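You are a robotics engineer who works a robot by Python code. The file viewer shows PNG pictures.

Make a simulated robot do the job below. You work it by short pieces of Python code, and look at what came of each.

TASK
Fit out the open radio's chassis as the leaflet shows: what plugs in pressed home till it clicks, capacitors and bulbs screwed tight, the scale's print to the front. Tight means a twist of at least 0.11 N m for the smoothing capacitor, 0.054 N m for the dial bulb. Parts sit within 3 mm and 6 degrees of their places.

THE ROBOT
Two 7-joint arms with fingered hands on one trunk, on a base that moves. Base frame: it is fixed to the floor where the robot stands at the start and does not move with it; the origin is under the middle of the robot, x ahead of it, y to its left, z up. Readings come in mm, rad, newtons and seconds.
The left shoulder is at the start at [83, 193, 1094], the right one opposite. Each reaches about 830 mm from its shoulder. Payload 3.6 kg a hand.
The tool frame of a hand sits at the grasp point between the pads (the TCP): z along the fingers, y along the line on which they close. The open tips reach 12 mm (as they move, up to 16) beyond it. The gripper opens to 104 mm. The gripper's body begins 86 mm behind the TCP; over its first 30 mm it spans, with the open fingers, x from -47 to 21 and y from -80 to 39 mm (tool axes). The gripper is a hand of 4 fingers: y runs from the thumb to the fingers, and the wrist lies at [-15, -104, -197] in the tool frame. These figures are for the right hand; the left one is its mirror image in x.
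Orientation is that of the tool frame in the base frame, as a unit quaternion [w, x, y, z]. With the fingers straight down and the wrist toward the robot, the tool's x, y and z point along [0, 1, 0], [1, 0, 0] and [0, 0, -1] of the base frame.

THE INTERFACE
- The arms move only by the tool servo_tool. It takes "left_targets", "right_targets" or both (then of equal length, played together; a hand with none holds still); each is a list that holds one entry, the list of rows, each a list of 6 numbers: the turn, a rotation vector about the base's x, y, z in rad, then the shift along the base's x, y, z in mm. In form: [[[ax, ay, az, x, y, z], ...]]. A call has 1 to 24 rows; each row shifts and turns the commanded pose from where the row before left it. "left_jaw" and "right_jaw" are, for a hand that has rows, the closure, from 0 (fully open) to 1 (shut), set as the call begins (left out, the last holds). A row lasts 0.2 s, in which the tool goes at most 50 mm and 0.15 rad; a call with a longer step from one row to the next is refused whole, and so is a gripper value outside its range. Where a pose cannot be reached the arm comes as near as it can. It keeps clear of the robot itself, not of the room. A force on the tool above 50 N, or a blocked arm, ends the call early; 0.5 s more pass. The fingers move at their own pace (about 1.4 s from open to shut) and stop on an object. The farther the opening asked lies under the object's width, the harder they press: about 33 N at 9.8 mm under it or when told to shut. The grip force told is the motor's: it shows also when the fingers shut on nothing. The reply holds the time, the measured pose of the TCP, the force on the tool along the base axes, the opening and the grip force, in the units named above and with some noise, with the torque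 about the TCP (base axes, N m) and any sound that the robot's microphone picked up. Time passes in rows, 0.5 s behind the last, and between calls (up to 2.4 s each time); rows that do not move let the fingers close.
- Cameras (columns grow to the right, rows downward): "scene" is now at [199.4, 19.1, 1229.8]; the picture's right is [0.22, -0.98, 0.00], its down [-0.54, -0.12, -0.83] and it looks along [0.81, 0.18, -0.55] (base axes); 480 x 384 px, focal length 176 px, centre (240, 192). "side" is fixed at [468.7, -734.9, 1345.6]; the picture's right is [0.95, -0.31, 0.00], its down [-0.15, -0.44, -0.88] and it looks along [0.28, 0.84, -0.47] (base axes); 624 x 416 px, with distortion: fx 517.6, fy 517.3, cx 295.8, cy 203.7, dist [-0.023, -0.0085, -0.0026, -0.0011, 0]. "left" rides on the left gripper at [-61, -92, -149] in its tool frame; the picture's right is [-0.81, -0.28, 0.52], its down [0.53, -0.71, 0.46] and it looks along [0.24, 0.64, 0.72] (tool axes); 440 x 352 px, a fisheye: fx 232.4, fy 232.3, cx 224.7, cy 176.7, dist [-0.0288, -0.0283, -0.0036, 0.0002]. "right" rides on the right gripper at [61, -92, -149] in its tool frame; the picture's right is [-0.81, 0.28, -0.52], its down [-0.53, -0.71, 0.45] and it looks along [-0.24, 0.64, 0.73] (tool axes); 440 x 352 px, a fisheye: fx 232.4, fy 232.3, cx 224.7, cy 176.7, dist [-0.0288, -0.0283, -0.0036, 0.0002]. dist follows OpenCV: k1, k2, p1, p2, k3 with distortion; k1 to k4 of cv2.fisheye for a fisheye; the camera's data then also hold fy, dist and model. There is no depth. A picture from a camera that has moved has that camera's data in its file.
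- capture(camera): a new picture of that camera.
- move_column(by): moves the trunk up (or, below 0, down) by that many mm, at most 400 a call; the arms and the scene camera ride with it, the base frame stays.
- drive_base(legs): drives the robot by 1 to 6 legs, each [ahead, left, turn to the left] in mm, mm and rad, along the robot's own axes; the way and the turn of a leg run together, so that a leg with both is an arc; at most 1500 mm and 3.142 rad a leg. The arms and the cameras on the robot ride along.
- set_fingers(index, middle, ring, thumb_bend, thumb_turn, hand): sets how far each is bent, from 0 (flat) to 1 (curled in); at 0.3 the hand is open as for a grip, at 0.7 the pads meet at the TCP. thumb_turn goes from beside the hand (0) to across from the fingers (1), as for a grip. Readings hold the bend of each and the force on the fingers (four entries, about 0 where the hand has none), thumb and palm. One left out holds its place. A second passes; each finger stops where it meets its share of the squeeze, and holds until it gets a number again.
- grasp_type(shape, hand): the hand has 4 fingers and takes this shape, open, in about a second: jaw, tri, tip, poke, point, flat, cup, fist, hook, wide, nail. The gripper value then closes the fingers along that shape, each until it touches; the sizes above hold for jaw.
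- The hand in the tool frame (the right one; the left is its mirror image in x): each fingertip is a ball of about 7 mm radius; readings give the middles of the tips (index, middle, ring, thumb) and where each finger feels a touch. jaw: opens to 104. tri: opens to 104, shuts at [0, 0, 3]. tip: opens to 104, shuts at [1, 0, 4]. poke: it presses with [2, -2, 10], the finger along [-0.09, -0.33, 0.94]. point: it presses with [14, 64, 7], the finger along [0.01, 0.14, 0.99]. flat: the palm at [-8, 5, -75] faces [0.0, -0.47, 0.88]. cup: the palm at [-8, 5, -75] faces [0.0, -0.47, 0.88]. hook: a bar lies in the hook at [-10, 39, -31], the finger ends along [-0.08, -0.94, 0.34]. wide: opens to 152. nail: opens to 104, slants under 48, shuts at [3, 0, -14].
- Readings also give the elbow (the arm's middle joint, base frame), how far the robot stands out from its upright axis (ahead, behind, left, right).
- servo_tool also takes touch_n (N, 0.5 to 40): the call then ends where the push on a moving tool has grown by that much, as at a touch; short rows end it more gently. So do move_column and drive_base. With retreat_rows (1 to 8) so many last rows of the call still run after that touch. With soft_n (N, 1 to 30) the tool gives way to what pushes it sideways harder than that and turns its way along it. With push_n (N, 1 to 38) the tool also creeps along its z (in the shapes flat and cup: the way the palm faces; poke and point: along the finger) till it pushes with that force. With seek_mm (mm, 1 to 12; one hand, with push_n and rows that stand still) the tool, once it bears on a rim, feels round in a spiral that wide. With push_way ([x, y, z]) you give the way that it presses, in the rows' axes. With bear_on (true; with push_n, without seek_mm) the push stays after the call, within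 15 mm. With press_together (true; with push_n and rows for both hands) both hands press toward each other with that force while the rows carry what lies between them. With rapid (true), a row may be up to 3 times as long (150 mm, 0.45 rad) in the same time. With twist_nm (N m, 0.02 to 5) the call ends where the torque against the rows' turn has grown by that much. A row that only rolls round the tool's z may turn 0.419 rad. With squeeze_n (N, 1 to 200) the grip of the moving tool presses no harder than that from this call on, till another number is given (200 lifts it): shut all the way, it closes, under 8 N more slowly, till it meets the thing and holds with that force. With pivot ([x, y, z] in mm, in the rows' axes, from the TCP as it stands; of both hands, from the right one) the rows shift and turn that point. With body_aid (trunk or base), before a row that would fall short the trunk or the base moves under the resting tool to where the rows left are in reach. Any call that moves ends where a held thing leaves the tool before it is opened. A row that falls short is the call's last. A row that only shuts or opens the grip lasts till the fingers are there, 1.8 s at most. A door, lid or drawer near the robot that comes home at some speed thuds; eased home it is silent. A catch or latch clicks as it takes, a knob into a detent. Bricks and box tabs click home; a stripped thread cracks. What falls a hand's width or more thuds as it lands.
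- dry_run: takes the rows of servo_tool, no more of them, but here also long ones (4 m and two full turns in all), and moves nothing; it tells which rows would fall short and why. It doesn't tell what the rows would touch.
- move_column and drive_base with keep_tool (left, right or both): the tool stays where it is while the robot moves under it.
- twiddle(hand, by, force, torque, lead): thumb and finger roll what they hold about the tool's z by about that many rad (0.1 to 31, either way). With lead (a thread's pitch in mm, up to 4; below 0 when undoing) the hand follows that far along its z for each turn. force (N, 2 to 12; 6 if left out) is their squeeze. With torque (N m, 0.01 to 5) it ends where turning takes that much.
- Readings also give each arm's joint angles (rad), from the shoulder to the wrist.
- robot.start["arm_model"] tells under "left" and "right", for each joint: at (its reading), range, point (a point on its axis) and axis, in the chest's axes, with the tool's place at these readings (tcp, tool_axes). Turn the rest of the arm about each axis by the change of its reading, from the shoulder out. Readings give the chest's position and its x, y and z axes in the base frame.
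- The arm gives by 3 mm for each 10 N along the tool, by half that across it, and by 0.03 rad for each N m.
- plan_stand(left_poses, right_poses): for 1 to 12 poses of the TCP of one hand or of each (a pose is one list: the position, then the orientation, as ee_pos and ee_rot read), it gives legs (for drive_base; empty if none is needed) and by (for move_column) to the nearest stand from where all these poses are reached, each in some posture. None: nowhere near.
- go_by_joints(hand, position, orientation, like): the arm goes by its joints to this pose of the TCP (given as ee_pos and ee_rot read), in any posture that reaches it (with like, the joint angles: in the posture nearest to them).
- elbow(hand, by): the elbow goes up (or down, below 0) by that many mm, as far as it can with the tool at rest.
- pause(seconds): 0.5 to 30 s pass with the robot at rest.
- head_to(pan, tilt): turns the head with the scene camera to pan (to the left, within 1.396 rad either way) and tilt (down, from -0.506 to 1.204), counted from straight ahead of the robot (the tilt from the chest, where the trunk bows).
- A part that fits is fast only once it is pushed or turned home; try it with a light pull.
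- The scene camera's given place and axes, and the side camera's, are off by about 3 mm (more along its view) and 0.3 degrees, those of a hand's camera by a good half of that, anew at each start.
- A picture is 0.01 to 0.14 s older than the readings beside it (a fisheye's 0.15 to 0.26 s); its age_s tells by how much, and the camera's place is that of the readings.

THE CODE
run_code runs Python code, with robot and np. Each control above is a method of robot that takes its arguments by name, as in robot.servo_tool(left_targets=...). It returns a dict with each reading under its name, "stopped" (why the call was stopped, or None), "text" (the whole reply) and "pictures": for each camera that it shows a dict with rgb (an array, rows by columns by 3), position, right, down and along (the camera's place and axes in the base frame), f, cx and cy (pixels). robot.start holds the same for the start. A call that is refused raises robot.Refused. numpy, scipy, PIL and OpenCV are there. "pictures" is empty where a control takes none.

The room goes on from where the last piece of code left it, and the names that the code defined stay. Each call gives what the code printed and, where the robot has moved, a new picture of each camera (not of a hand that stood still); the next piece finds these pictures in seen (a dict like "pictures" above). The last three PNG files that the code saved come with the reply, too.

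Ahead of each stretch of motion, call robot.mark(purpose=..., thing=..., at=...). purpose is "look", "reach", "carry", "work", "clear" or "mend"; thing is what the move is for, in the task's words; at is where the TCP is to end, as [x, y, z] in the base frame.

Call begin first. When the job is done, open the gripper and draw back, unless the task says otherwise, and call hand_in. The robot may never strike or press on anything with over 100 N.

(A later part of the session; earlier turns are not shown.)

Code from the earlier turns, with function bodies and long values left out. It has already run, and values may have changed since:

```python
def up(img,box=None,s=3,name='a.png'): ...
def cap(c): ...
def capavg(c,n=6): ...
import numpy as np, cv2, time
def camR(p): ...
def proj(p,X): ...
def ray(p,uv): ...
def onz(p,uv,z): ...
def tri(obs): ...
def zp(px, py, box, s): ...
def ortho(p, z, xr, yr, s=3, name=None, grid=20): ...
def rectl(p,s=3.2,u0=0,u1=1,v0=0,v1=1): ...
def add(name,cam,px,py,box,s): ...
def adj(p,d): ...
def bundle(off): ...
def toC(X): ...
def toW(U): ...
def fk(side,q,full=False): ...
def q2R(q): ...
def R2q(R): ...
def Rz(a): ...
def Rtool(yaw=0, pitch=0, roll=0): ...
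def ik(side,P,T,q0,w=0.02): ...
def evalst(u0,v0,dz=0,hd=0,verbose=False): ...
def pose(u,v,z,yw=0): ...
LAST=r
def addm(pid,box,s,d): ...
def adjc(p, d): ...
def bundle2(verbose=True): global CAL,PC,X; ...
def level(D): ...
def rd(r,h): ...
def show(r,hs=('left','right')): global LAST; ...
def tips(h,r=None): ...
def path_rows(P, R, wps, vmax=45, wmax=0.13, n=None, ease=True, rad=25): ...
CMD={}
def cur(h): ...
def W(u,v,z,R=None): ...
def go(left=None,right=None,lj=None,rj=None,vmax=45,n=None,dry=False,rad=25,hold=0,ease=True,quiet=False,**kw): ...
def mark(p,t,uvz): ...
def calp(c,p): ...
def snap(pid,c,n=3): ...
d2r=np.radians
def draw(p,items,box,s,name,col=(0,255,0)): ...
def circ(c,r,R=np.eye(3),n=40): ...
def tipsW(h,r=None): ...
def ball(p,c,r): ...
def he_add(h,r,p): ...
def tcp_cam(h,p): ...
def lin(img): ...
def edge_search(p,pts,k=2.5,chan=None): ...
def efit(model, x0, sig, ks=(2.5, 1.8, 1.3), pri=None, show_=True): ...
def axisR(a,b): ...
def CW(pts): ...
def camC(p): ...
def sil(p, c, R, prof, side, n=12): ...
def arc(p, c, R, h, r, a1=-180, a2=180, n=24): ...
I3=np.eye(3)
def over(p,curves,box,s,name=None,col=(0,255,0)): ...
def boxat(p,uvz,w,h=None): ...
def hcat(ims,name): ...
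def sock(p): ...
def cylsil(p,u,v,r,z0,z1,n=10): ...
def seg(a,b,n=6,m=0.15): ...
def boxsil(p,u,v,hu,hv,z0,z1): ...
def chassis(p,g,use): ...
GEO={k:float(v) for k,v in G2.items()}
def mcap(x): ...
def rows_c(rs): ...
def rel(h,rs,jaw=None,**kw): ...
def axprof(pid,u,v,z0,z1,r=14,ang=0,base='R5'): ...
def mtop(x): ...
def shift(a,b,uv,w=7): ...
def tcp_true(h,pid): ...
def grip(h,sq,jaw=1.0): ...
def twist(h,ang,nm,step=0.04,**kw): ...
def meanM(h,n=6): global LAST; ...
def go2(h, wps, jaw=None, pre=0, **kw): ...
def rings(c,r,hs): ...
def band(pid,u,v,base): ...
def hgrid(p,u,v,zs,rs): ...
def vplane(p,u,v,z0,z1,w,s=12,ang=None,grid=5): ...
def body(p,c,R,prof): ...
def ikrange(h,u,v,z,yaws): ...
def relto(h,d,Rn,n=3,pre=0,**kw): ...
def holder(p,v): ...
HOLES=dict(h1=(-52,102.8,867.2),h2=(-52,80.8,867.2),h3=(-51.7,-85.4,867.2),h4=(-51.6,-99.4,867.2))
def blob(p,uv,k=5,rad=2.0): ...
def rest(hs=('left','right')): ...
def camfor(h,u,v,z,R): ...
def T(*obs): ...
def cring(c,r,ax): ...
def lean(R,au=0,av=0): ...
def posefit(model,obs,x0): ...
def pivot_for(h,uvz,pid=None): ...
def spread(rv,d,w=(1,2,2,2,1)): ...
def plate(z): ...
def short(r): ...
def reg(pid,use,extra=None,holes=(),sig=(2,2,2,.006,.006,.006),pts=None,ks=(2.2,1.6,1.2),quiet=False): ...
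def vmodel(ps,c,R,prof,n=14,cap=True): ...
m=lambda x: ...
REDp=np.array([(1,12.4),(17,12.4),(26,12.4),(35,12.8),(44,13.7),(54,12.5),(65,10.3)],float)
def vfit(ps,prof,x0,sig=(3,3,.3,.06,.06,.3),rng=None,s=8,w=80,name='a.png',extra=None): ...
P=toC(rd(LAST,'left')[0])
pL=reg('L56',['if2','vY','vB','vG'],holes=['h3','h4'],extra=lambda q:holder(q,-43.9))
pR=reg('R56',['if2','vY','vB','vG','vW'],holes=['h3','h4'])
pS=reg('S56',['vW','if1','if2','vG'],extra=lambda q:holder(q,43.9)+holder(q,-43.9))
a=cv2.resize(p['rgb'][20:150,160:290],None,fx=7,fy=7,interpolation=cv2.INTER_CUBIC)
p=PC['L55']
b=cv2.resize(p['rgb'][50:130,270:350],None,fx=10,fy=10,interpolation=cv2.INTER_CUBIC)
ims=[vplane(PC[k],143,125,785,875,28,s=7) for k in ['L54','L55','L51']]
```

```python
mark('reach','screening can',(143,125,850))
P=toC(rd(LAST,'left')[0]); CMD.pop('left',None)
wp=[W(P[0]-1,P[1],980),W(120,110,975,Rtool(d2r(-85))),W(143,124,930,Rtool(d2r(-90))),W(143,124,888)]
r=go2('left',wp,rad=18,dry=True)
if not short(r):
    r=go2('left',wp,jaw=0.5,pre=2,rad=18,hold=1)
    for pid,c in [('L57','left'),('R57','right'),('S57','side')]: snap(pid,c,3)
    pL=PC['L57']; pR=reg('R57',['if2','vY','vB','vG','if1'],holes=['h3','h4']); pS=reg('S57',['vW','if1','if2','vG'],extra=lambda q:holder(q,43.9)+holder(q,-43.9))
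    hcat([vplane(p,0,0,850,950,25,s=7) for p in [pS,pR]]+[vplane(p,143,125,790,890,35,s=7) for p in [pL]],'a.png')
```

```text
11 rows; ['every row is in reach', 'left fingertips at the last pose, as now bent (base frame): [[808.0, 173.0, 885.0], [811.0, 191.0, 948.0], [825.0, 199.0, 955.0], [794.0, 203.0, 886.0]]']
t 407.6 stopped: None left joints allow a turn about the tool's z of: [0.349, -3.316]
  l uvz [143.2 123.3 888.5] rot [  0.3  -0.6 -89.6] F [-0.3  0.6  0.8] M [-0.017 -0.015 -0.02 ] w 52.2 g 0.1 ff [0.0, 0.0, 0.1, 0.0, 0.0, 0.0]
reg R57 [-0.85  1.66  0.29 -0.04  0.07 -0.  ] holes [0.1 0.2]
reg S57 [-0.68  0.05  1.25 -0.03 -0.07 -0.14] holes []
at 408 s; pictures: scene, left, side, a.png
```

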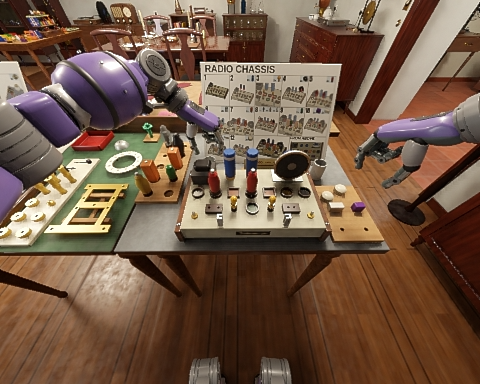

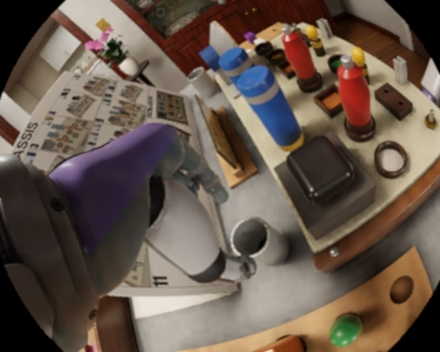

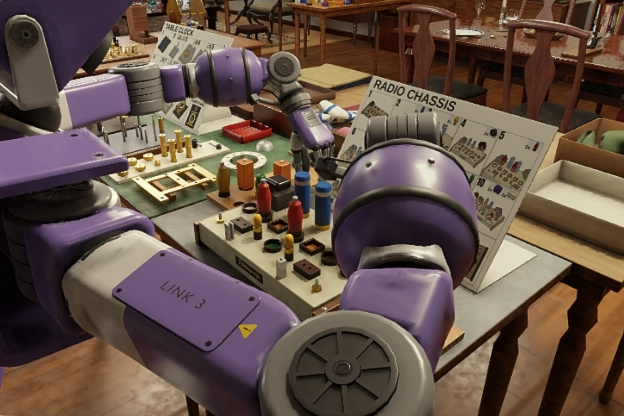

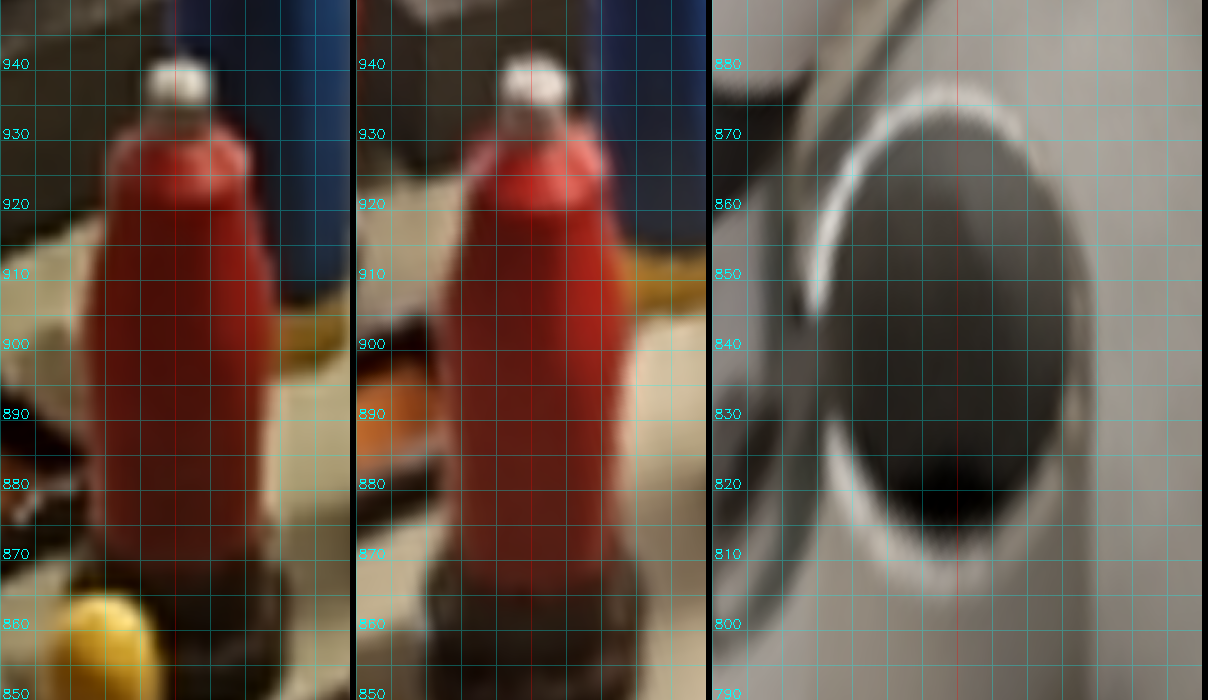

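```python
ps=[PC[k] for k in ['L57','L55','L54','L51']]
m=lambda x:[(p,arc(p,x[:3],I3,0,x[3],-180,180,30)) for p in ps]
x=efit(m,[143,125,855.5,17],[3,3,3,1],ks=(3,2,1.3))
hcat([over(p,m(x),boxat(p,x[:3],60),7) for p in ps],'a.png')
p=PC['L57']
m1=lambda y:[(p,arc(p,np.r_[y[:2],x[2]],I3,0,y[2],-180,180,30))]
y=efit(m1,[x[0],x[1],x[3]],[3,3,1]); CAN1=np.r_[y[:2],x[2]]
```

```text
fit [141.92 125.01 856.73  16.37] sd [0.31 0.3  0.39 0.13] medres 0.2336402639219185
fit [140.78 126.99  17.07] sd [0.43 0.65 0.42] medres 0.24672417256708007
at 408 s; pictures: a.png
```

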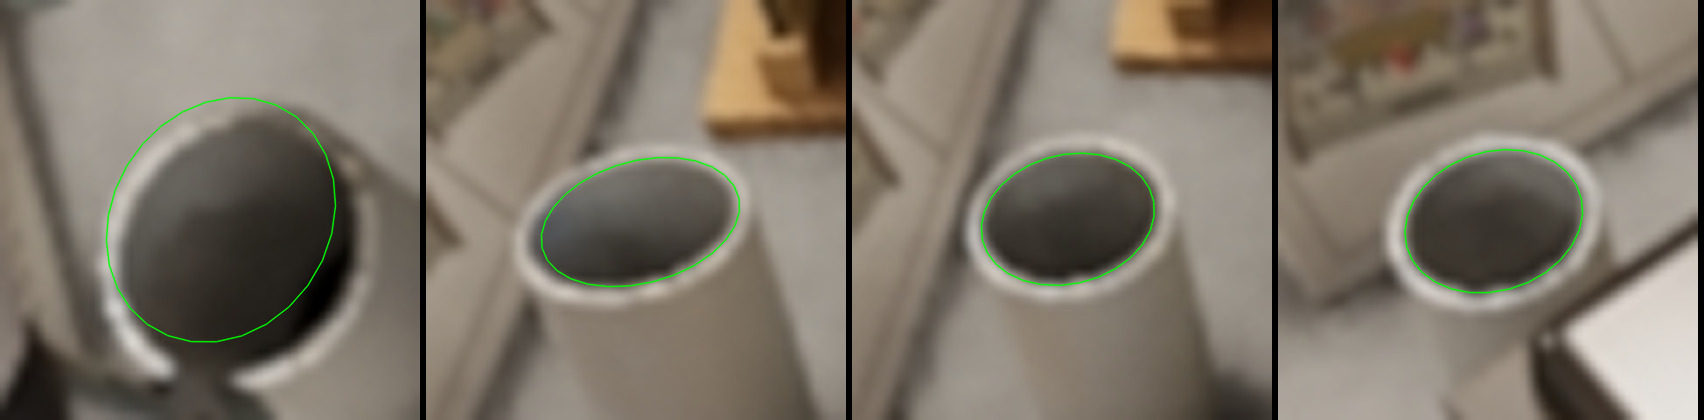

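```python
snap('L57','left',3)
p0=PC['L57']
p=reg('L57',['vW'],holes=['h1','h2'],extra=lambda q:[(q,sil(q,np.array([0,92,856.5]),I3,REDp[1:],s,12)) for s in (1,-1)]+[(q,sil(q,np.array([64.4,56.4,868.]),I3,[(0,14.3),(60,14.3)],s,12)) for s in (1,-1)])
print(tcp_true('left','L57'))
ims=[]
for q in (p0,p):
    m1=lambda y:[(q,arc(q,np.r_[y[:2],856.],I3,0,y[2],-180,180,30))]
    y=efit(m1,[140,128,16.7],[3,3,.3]); ims.append(over(q,m1(y),boxat(q,x[:3],70),7))
ims.append(over(p0,chassis(p0,GEO,['vW','vR1','vR2','if1'])+[(p0,CW(circ(np.array(HOLES[h]),2.3))) for h in HOLES],(250,10,440,200),4))
hcat(ims,'a.png')
```

```text
reg L57 [-1.94 -2.42  1.26 -0.12  0.    0.22] holes [0.7]
(array([143.12 , 123.024, 888.928]), array([ -0.018,  -0.508, -89.376]))
fit [141.32 129.44  16.84] sd [0.18 0.19 0.13] medres 0.13166165840060912
fit [141.96 125.41  16.97] sd [0.18 0.2  0.13] medres 0.14063770806776735
at 408 s; pictures: a.png
```

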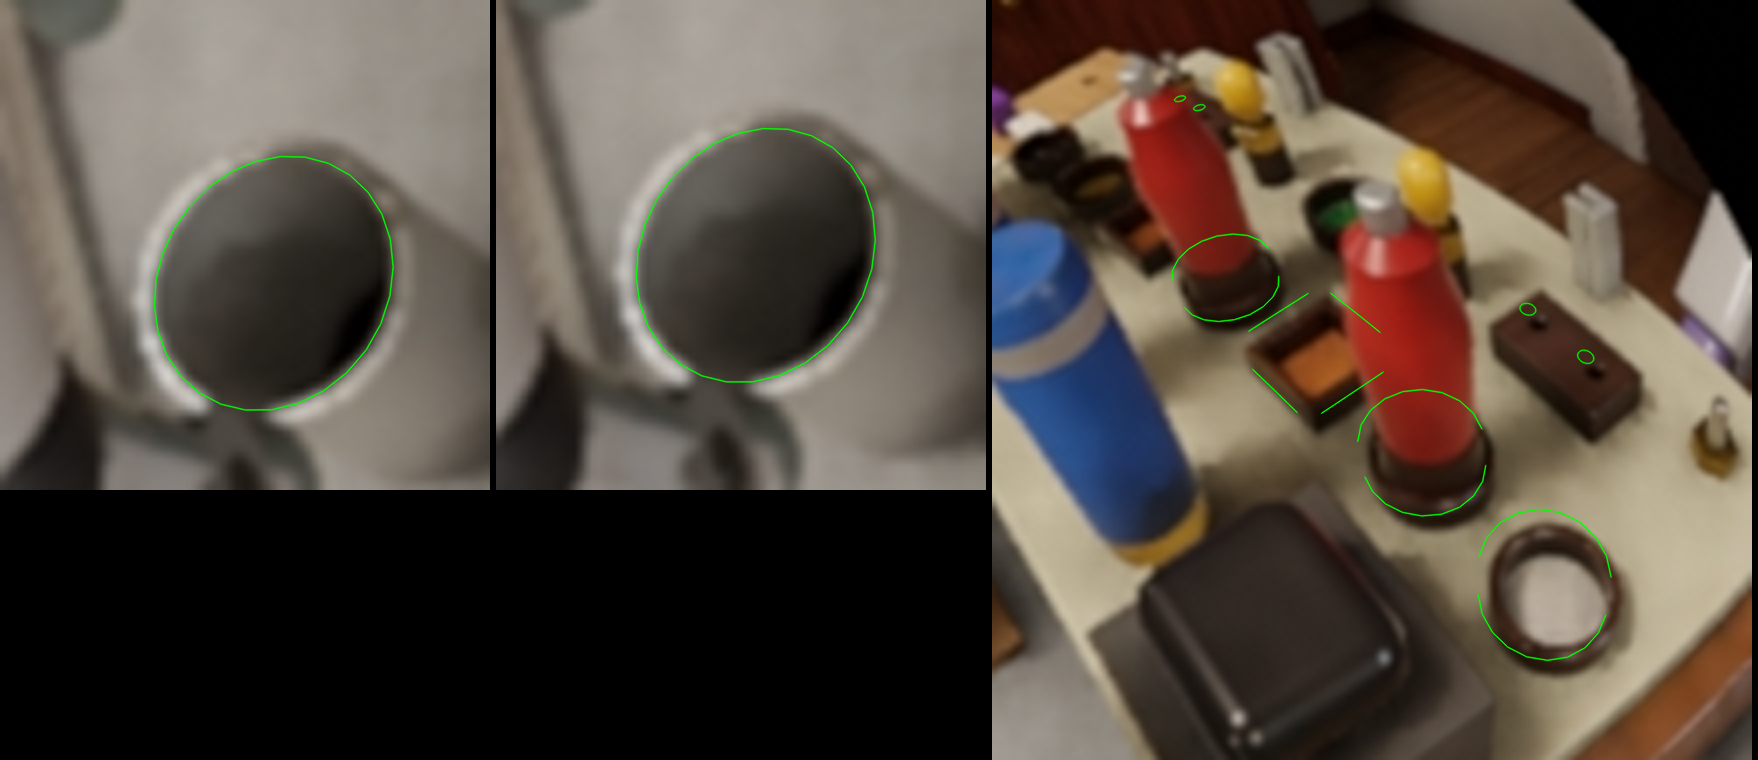

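```python
CMD.pop('left',None)
rv=np.radians([0,0.5,-0.5])
r=rel('left',[tuple(rv)+(-0.6,1.3,-8),(0,0,-16),(0,0,-11),(0,0,-4)])
if not short(r): r=grip('left',16)
```

```text
t 408.9 stopped: None left joints allow a turn about the tool's z of: [0.349, -3.316]
  l uvz [144.5 126.5 849.8] rot [ -0.2   0.  -90.2] F [-0.  -0.9 -0.6] M [-0.007 -0.019 -0.02 ] w 52.2 g 0.0 ff [0.0, 0.0, 0.0, 0.0, 0.1, 0.1]
t 410.4 stopped: None left joints allow a turn about the tool's z of: [0.349, -3.316]
  l uvz [144.6 126.5 849.9] rot [ -0.   -0.  -90.2] F [ 0.4  0.7 -0.4] M [ 0.046 -0.018  0.02 ] w 34.2 g 15.9 ff [12.4, 0.0, 0.1, 0.0, 12.2, 0.1]
  tips [[-0.1, 20.9, 3.1], [9.2, -4.0, -52.2], [24.8, -7.7, -59.6], [1.0, -25.5, 2.5]] bend [0.59, 0.96, 0.98, 0.55, 1.0] q [2.009, 0.449, -1.435, 0.904, 2.026, -1.29, -1.211] elbow [-113.  328. 1055.]
  touch [[-1.0, 16.9, 3.8], None, None, [-1.7, -21.0, 3.2]] meanF [-0.28  0.26 -0.03]
at 410 s; pictures: scene, left, side
```

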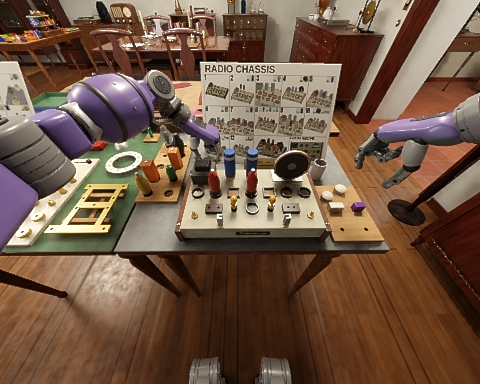

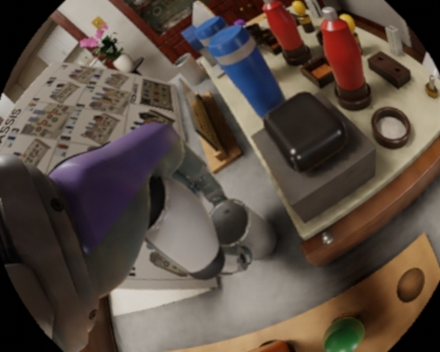

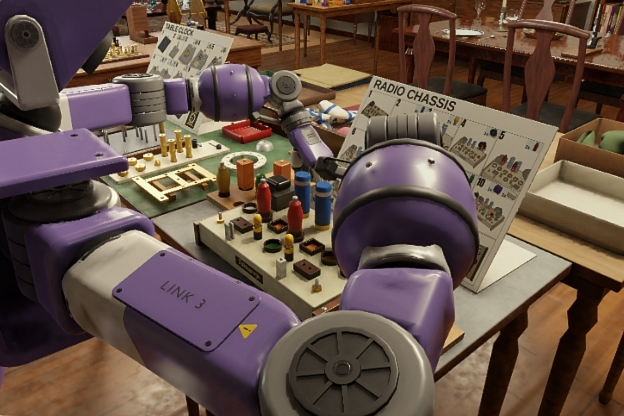

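```python
mark('carry','screening can',(1,90,996))
P=toC(rd(LAST,'left')[0]); CMD.pop('left',None)
r=go2('left',[W(P[0],P[1],960),W(60,104,1005,Rtool(d2r(-90))),W(1,90,1005),W(1,90,994)],rad=18,hold=2)
tips('left')
for pid,c in [('L58','left'),('R58','right'),('S58','side')]: snap(pid,c,3)
pL=reg('L58',['if1','if2','vG','vY'],holes=['h1','h2','h3','h4'],extra=lambda q:holder(q,43.9)); pR=reg('R58',['if2','vY','vB','vG','if1'],holes=['h3','h4']); pS=reg('S58',['vW','if1','if2','vG'],extra=lambda q:holder(q,43.9)+holder(q,-43.9))
print(tcp_true('left','L58'))
CANp=np.array([(0,19),(57,19)],float)
x=vfit([(pL,(1,),(3,54)),(pS,(1,-1),(3,35)),(pR,(1,-1),(3,35))],CANp,[0,92,943.5],s=7,name='b.png',extra=lambda x,R:[(pL,arc(pL,x[:3],R,56.5,16.9,20,200,14))]+[(p,arc(p,x[:3],R,0,19+x[5],-70,70,10)) for p in (pS,pR)],sig=(3,3,2,.06,.06,.3))
hcat([vplane(p,0,92,900,1020,30,s=7) for p in [pL,pS,pR]],'a.png')
```

```text
t 412.6 stopped: None left joints allow a turn about the tool's z of: [2.269, -3.84]
  l uvz [ -0.3  90.7 994.6] rot [ -0.    0.3 -90. ] F [1.5 0.  0. ] M [0.02  0.024 0.01 ] w 32.5 g 15.7 ff [13.9, 0.0, 0.0, 0.1, 13.8, 0.0]
  tips [[0.1, 21.8, 4.2], [9.1, -3.2, -57.7], [24.7, -5.2, -65.3], [0.1, -25.0, 2.5]] bend [0.58, 1.0, 1.0, 0.56, 1.0] q [2.278, 0.759, -1.438, 1.738, 2.056, -1.23, -0.592] elbow [-159.  415. 1130.]
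reg L58 [-0.07  0.28  3.45 -0.05  0.08  0.  ] holes [0.4 0.4 0.3 0.9]
reg R58 [-0.68  1.78  0.34 -0.05  0.15 -0.09] holes [0.2 0.3]
reg S58 [-0.73  0.06  1.74 -0.03 -0.07 -0.09] holes []
(array([ -0.122,  88.434, 991.855]), array([ -0.095,   0.083, -89.915]))
fit [ -2.37  88.38 944.77   0.01   0.09   0.47] sd [0.39 0.68 0.37 0.01 0.02 0.25] medres 0.24263838224803366
foot [ -2.37  88.38 944.77] lean deg (+u,+v) [0.7 5. ]
at 413 s; pictures: scene, left, side, b.png, a.png
```

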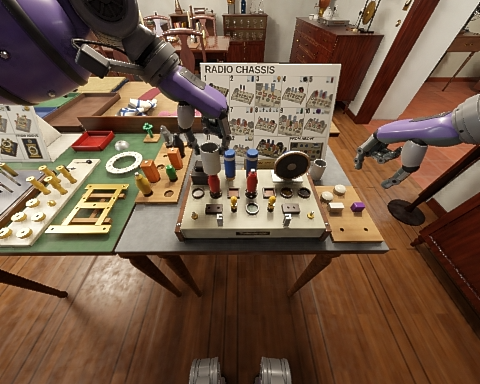

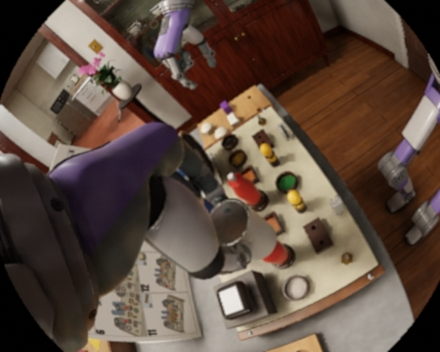

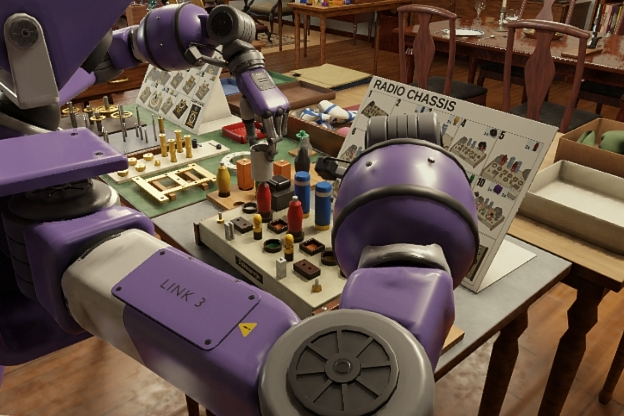

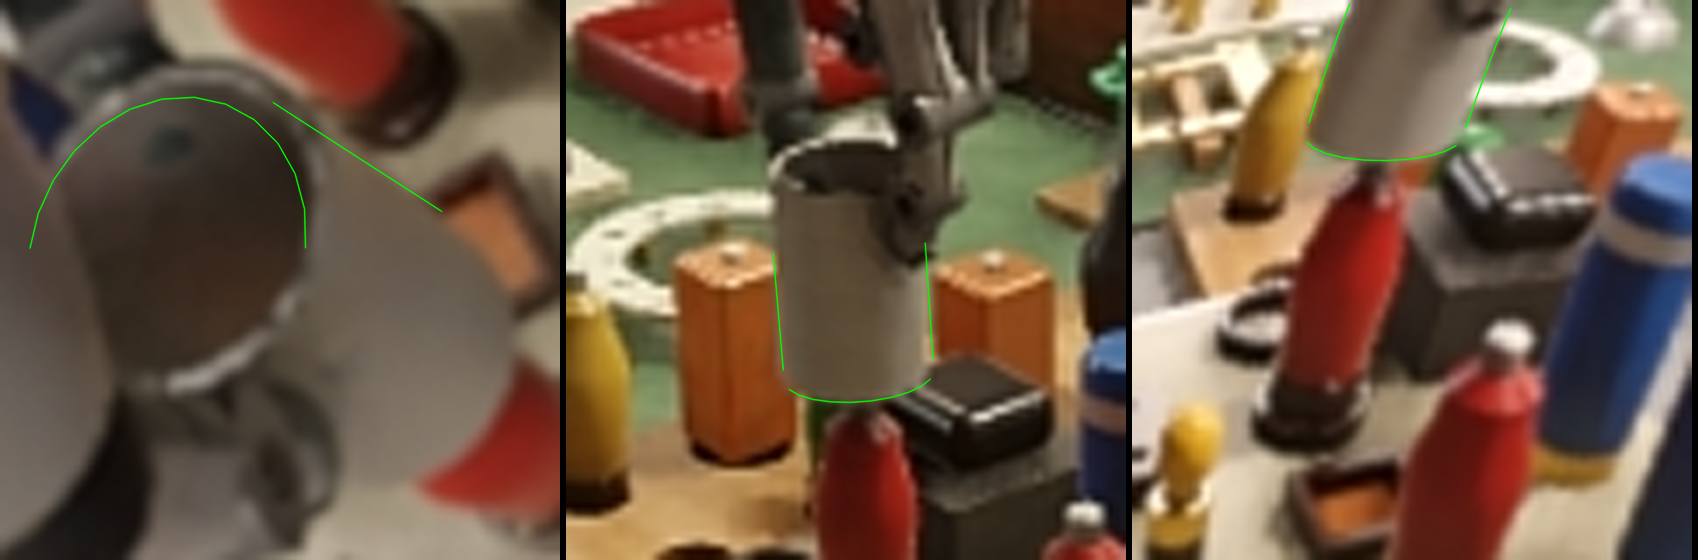

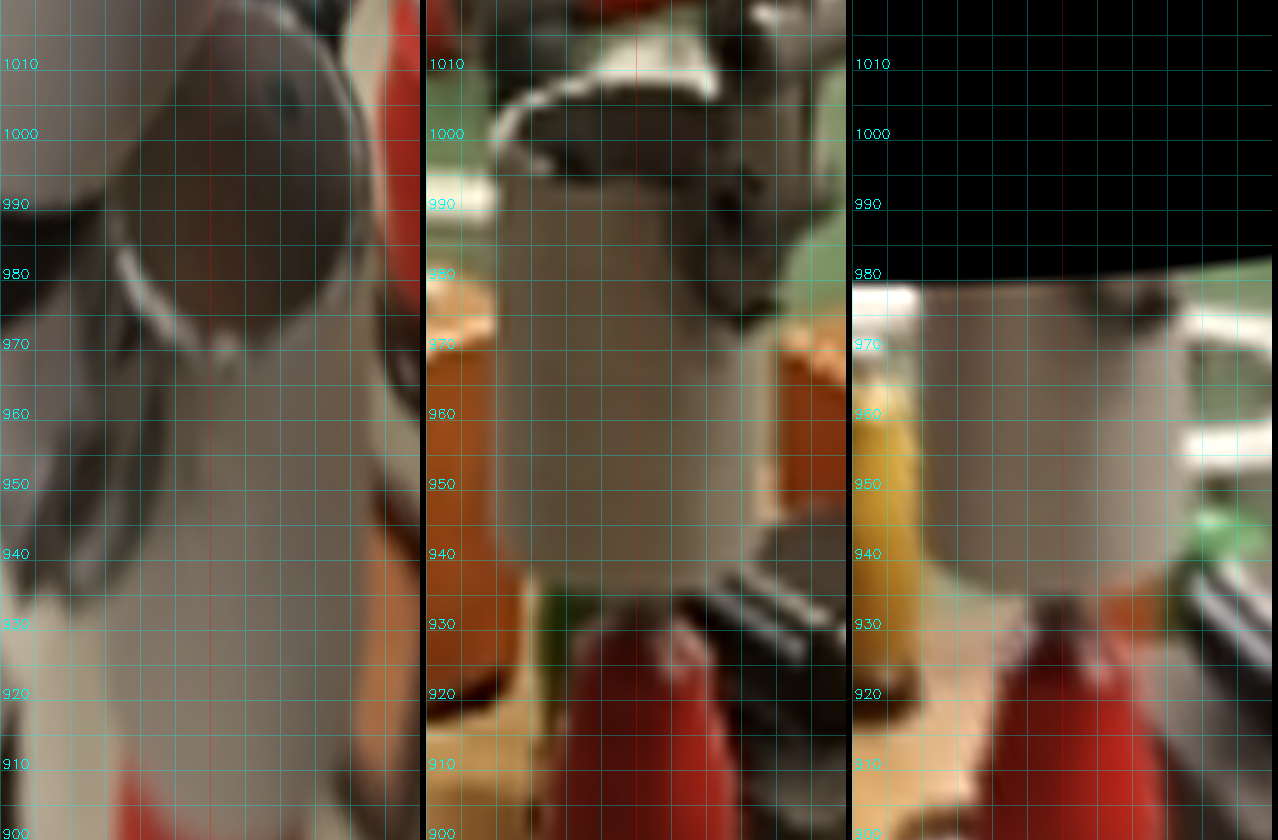

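```python
mark('carry','screening can',(2,93,907))
r=rel('left',[(2.3,2.4,-3),(0,0,-10),(0,0,-15),(0,0,-16),(0,0,-16),(0,0,-11),(0,0,-5),(0,0,0),(0,0,0)])
for pid,c in [('L59','left'),('R59','right'),('S59','side')]: snap(pid,c,3)
pL=reg('L59',['vG','vW'],holes=['h1','h2','h3','h4'],extra=lambda q:holder(q,43.9)); pR=reg('R59',['if2','vY','vB','vG','if1'],holes=['h3','h4']); pS=reg('S59',['vW','if1','if2','vG'],extra=lambda q:holder(q,43.9)+holder(q,-43.9))
print(tcp_true('left','L59'))
hcat([vplane(p,0,92,835,950,30,s=8) for p in [pL,pS,pR]],'a.png')
```

```text
t 414.4 stopped: None left joints allow a turn about the tool's z of: [2.443, -3.316]
  l uvz [  1.6  92.2 918.1] rot [ -0.    0.3 -90.1] F [ 0.2  0.5 -0.5] M [-0.015  0.017  0.01 ] w 32.5 g 16.0 ff [13.9, 0.0, 0.0, 0.0, 13.8, 0.0]
   meanF [-0.13  0.28 -0.38]
reg L59 [ 0.16 -1.    2.07  0.03 -0.06 -0.04] holes [0.5]
reg R59 [-0.48  1.77 -0.16 -0.07  0.1  -0.  ] holes [0.2 0.2]
reg S59 [-0.46  0.15  1.17 -0.04 -0.05 -0.09] holes []
(array([  1.517,  90.51 , 916.437]), array([ -0.08 ,   0.255, -90.132]))
at 414 s; pictures: scene, left, side, a.png
```

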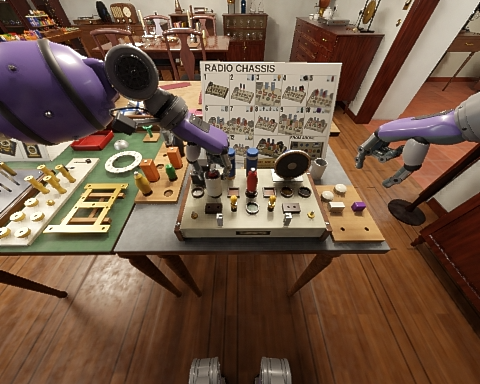

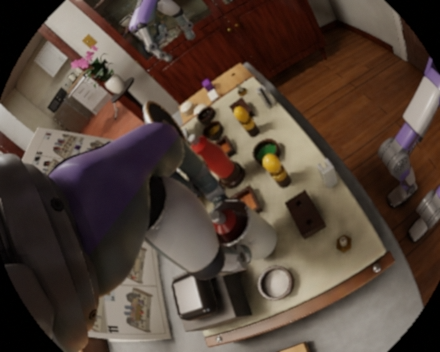

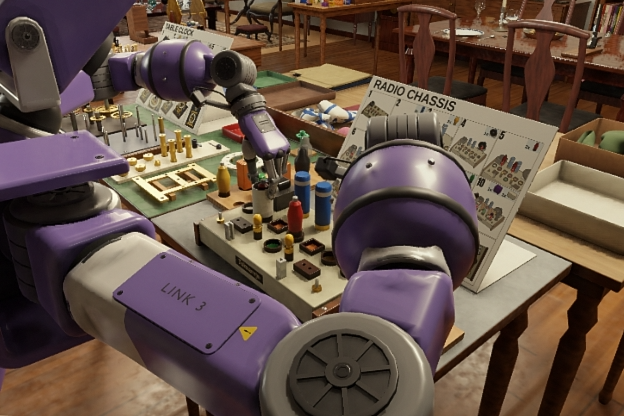

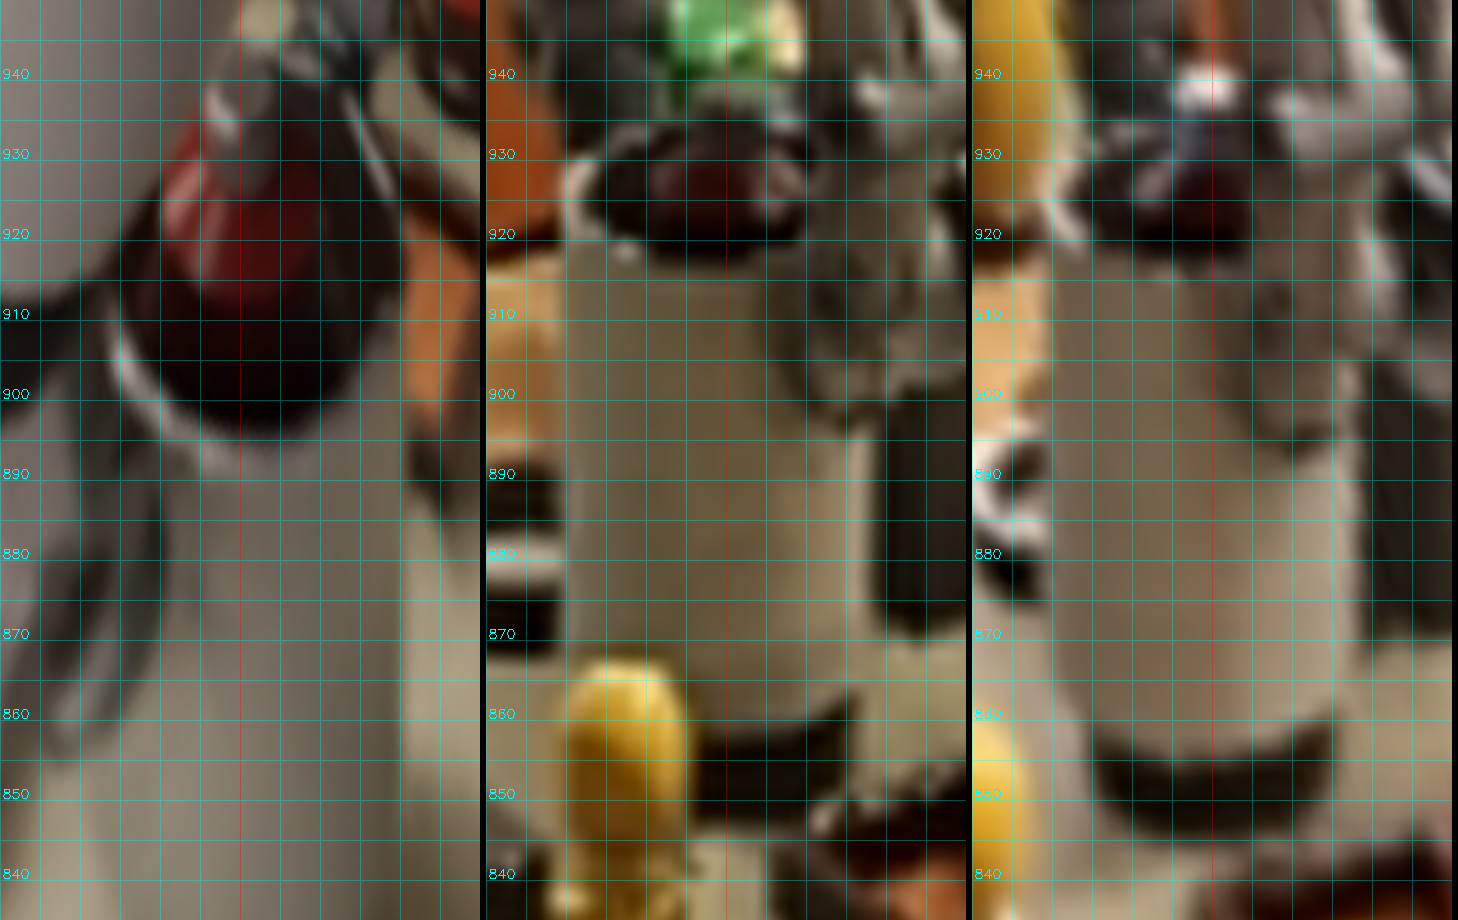

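```python
mark('work','screening can',(3,92,906))
r=rel('left',[(1.2,-0.5,-1.0)]+[(0,0,-2)]*8,touch_n=5); tips('left')
```

```text
t 417.0 stopped: stopped in row 9 (left hand): the force on the tool changed by as much as was asked; the commanded pose now lies on the row's line, as far along as the tool got left joints allow a turn about the tool's z of: [2.443, -3.316] | stopped in row 9 (left hand): the force on the tool changed by as much as was asked; the commanded pose now lies on the row's line, as far along as the tool got
  l uvz [  4.2  91.5 904.5] rot [ -0.1   0.2 -90. ] F [0.2 1.1 1.4] M [-0.039 -0.017  0.01 ] w 32.7 g 15.6 ff [14.4, 0.0, 0.1, 0.1, 14.6, 0.0]
  tips [[-1.2, 20.7, 3.8], [9.1, -3.2, -57.7], [24.7, -5.2, -65.3], [0.1, -25.0, 2.5]] bend [0.59, 1.0, 1.0, 0.56, 1.0] q [2.135, 0.782, -1.515, 1.773, 1.951, -1.087, -0.661] elbow [-162.  418. 1090.]
at 417 s; pictures: scene, left, side
```

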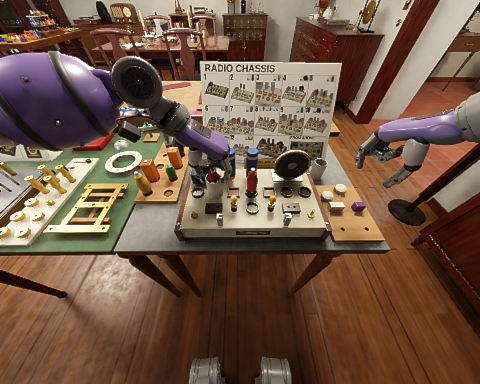

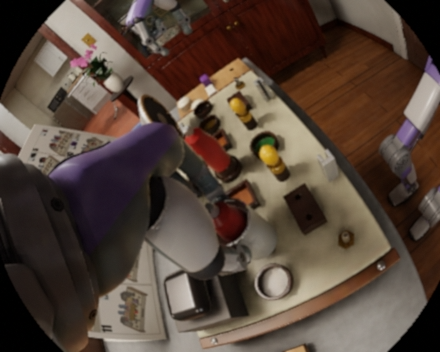

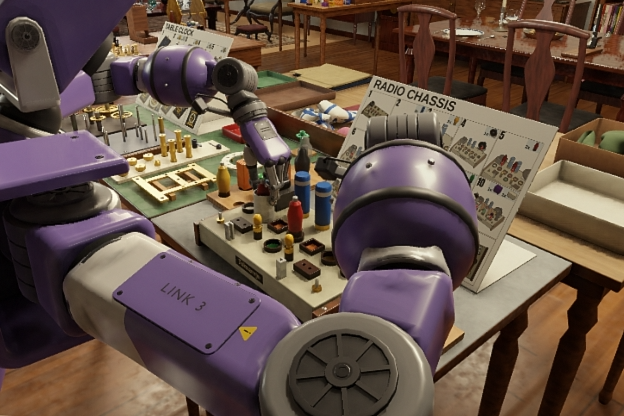

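```python
r=rel('left',[(0,0,-1)]*4+[(0,0,0)]*2,squeeze_n=30); tips('left')
for pid,c in [('R60','right'),('S60','side')]: snap(pid,c,3)
pR=reg('R60',['if2','vY','vB','vG','if1'],holes=['h3','h4']); pS=reg('S60',['vW','if1','if2','vG'],extra=lambda q:holder(q,43.9)+holder(q,-43.9))
hcat([vplane(p,0,92,835,950,30,s=8) for p in [pS,pR]],'a.png')
```

```text
t 418.2 stopped: None left joints allow a turn about the tool's z of: [2.443, -3.316]
  l uvz [  5.9  90.8 902.5] rot [  0.   0. -90.] F [3.4 1.2 6.2] M [ 0.046 -0.018 -0.05 ] w 28.1 g 29.5 ff [26.3, 0.0, 0.0, 0.1, 27.7, 0.1]
   meanF [2.96 0.75 6.37]
  tips [[0.0, 19.5, 3.2], [9.1, -3.2, -57.7], [25.2, -3.8, -66.1], [0.8, -23.2, 1.8]] bend [0.6, 1.0, 1.0, 0.58, 1.0] q [2.131, 0.782, -1.515, 1.773, 1.946, -1.084, -0.663] elbow [-163.  424. 1088.]
reg R60 [-0.63  1.22 -0.07  0.01  0.07  0.05] holes [0.1 0.3]
reg S60 [-0.26  0.31  0.74 -0.05 -0.03 -0.11] holes []
at 418 s; pictures: scene, left, side, a.png
```

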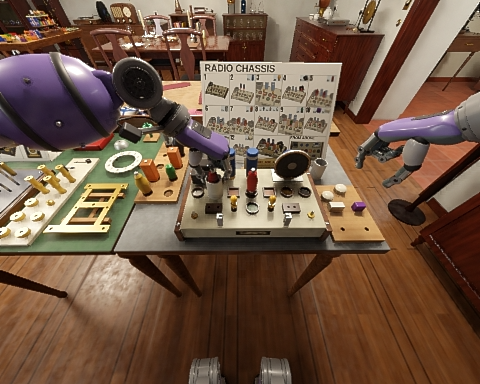

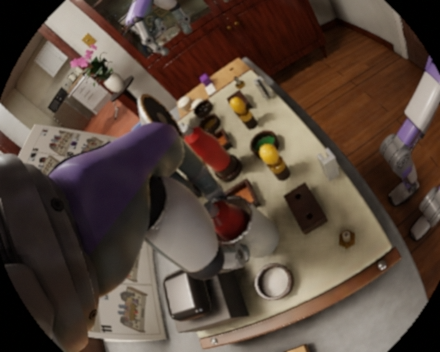

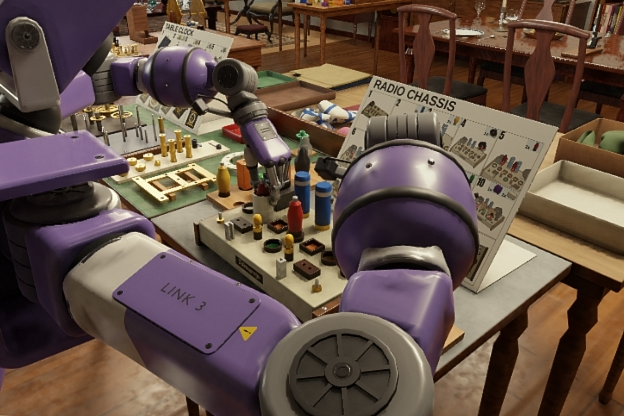

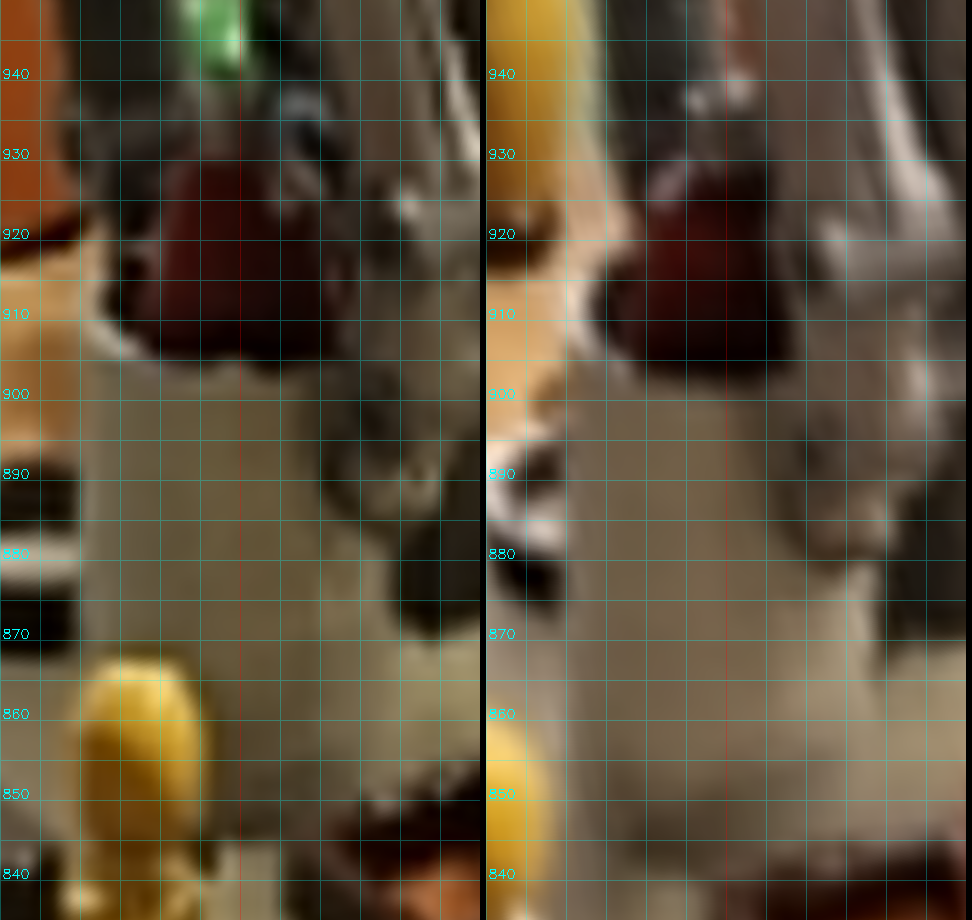

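```python
def sqc(c,yaw,a,R=I3,b=None):
    b=b or a; return np.array(c,float)+np.array([[a,b,0],[-a,b,0],[-a,-b,0],[a,-b,0]])@(R@Rz(yaw)).T
def sqtop(p,c,yaw,a,R=I3,b=None,which=range(4)):
    Q=sqc(c,yaw,a,R,b); return [(p,CW(np.linspace(Q[i]*.85+Q[(i+1)%4]*.15,Q[i]*.15+Q[(i+1)%4]*.85,8))) for i in which]
ims=[]
for k in ['L54','L55']:
    p=PC[k]
    for c in [(101,299,878),(161,239,878)]:
        U,V=np.meshgrid(np.arange(c[0]+30,c[0]-30,-1/7),np.arange(c[1]+30,c[1]-30,-1/7),indexing='ij')
        uv=proj(p,CW(np.c_[U.ravel(),V.ravel(),0*U.ravel()+c[2]])).astype(np.float32)
        o=cv2.remap(p['rgb'],uv[:,0].reshape(U.shape),uv[:,1].reshape(U.shape),cv2.INTER_CUBIC)
        cv2.drawMarker(o,(210,210),(0,255,255),0,400,1); ims.append(o)
hcat(ims,'a.png')
def otop(p,c,w=30,s=7):
    U,V=np.meshgrid(np.arange(c[0]+w,c[0]-w,-1/s),np.arange(c[1]+w,c[1]-w,-1/s),indexing='ij')
    uv=proj(p,CW(np.c_[U.ravel(),V.ravel(),0*U.ravel()+c[2]])).astype(np.float32)
    o=cv2.remap(p['rgb'],uv[:,0].reshape(U.shape),uv[:,1].reshape(U.shape),cv2.INTER_CUBIC); o2=o.copy()
    for a in np.arange(-(w//5)*5,w,5):
        k=int(round((a+w)*s)); col=(0,255,255) if a else (255,0,0); cv2.line(o2,(k,0),(k,o.shape[0]),col,1); cv2.line(o2,(0,k),(o.shape[1],k),col,1)
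    return cv2.addWeighted(o,.75,o2,.25,0)
hcat([otop(PC[k],(0,v,864),25,8) for k,v in [('L53',46),('L53',-46),('L56',-46),('R57',-46)]],'b.png')
```

```text
at 418 s; pictures: a.png, b.png
```

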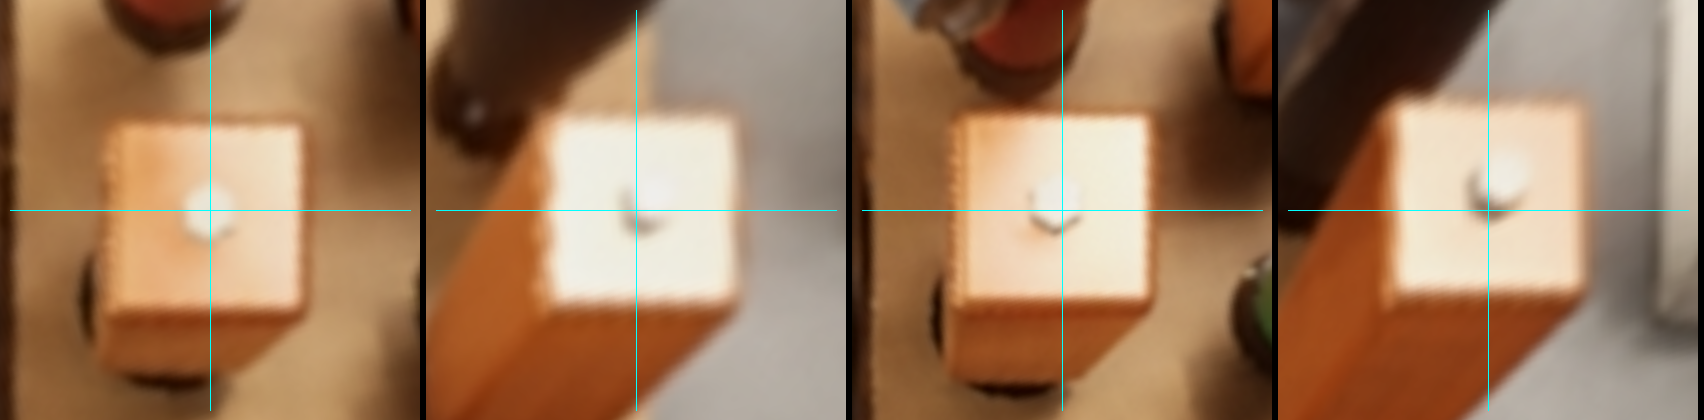

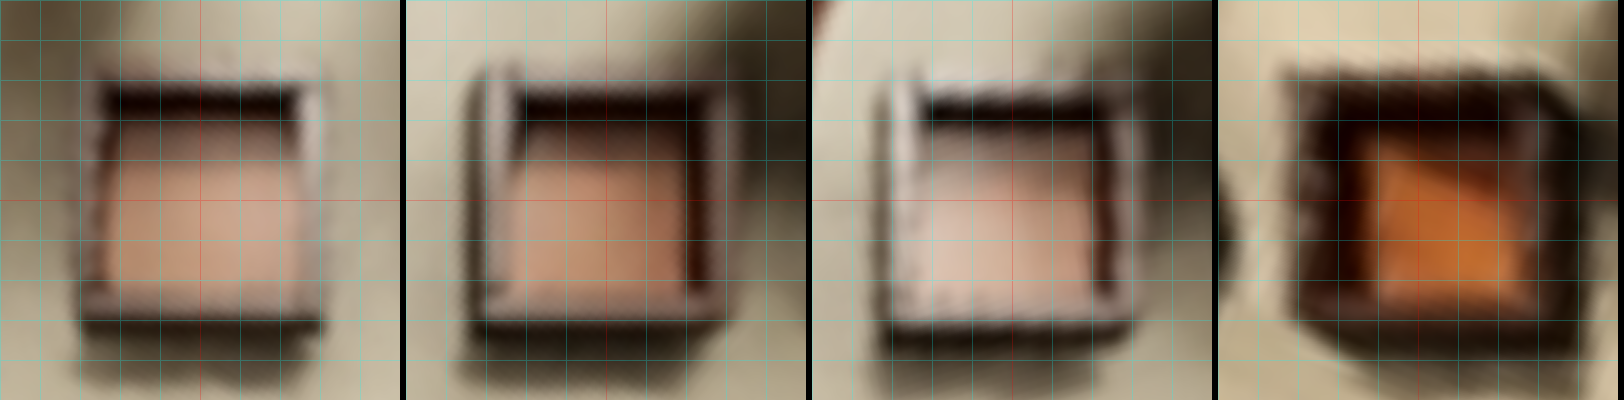

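```python
CMD.pop('right',None); CMD.pop('left',None)
for yaw in (-30,-40):
    r=go2('right',[W(127,-221,900,Rtool(0)),W(127,-221,850),W(120,-221,1020),W(0,0,1020,Rtool(d2r(yaw))),W(0,0,904)],dry=True,vmax=80,wmax=.3)
```

```text
11 rows; ['every row is in reach', 'right fingertips at the last pose, as now bent (base frame): [[746.0, 11.0, 900.0], [710.0, 8.0, 952.0], [705.0, -8.0, 959.0], [684.0, 21.0, 901.0]]']
11 rows; ['every row is in reach', 'right fingertips at the last pose, as now bent (base frame): [[745.0, 6.0, 900.0], [709.0, 9.0, 952.0], [701.0, -6.0, 959.0], [685.0, 26.0, 901.0]]']
at 418 s; pictures: scene, side
```

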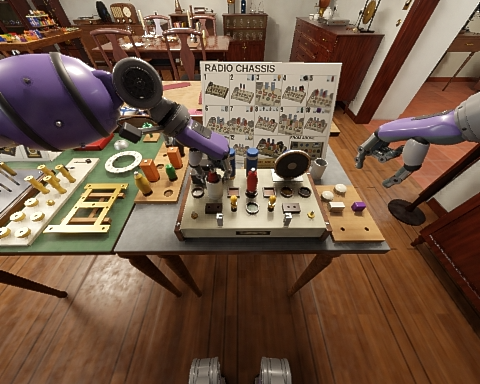

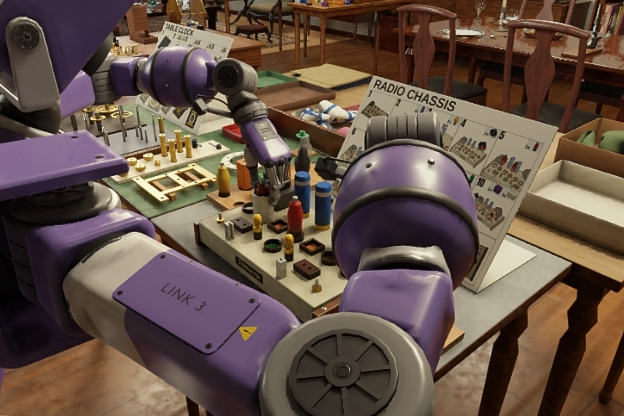

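```python
mark('clear','screening can',(4,91,975))
r=rel('left',[(-1.5,0.3,2.5),(0,0,0.5),(0,0,0)],jaw=0.5)
mark('reach','screening can',(127,-221,888))
P=toC(rd(LAST,'left')[0]); CMD.pop('left',None); CMD.pop('right',None)
r=go(left=[W(P[0],P[1],982),W(80,260,965,Rtool(d2r(-10))),W(102,299,912,Rtool(0))],right=[W(110,-224,935,Rtool(d2r(3))),W(127.5,-221,888,Rtool(0))],rj=0.5,rad=18,hold=2)
for pid,c in [('L61','left'),('R61','right'),('S61','side'),('C61','scene')]: snap(pid,c,3)
```

```text
t 419.3 stopped: None left joints allow a turn about the tool's z of: [2.618, -3.665]
  l uvz [  2.6  91.1 904.4] rot [ -0.1   0.2 -90.2] F [2.9 0.3 3.2] M [0.093 0.071 0.   ] w 49.6 g 0.0 ff [0.1, 1.0, 0.0, 0.0, 0.0, 0.0]
t 423.1 stopped: None left joints allow a turn about the tool's z of: [2.269, -2.618] | right joints allow a turn about the tool's z of: [2.269, -0.349]
  l uvz [102.8 298.9 911.3] rot [-0.2  0.1 -0.1] F [-0.2  0.1  0.3] M [ 0.028 -0.011  0.   ] w 52.2 g 0.1 ff [0.0, 0.0, 0.1, 0.0, 0.0, 0.1]
  r uvz [ 127.8 -222.5  886. ] rot [0.3 0.4 0.1] F [-0.2  0.2  0.1] M [-0.022 -0.002  0.02 ] w 50.5 g 0.2 ff [0.1, 0.1, 0.1, 0.1, 0.1, 0.0]
at 423 s; pictures: scene, right, left, side
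```

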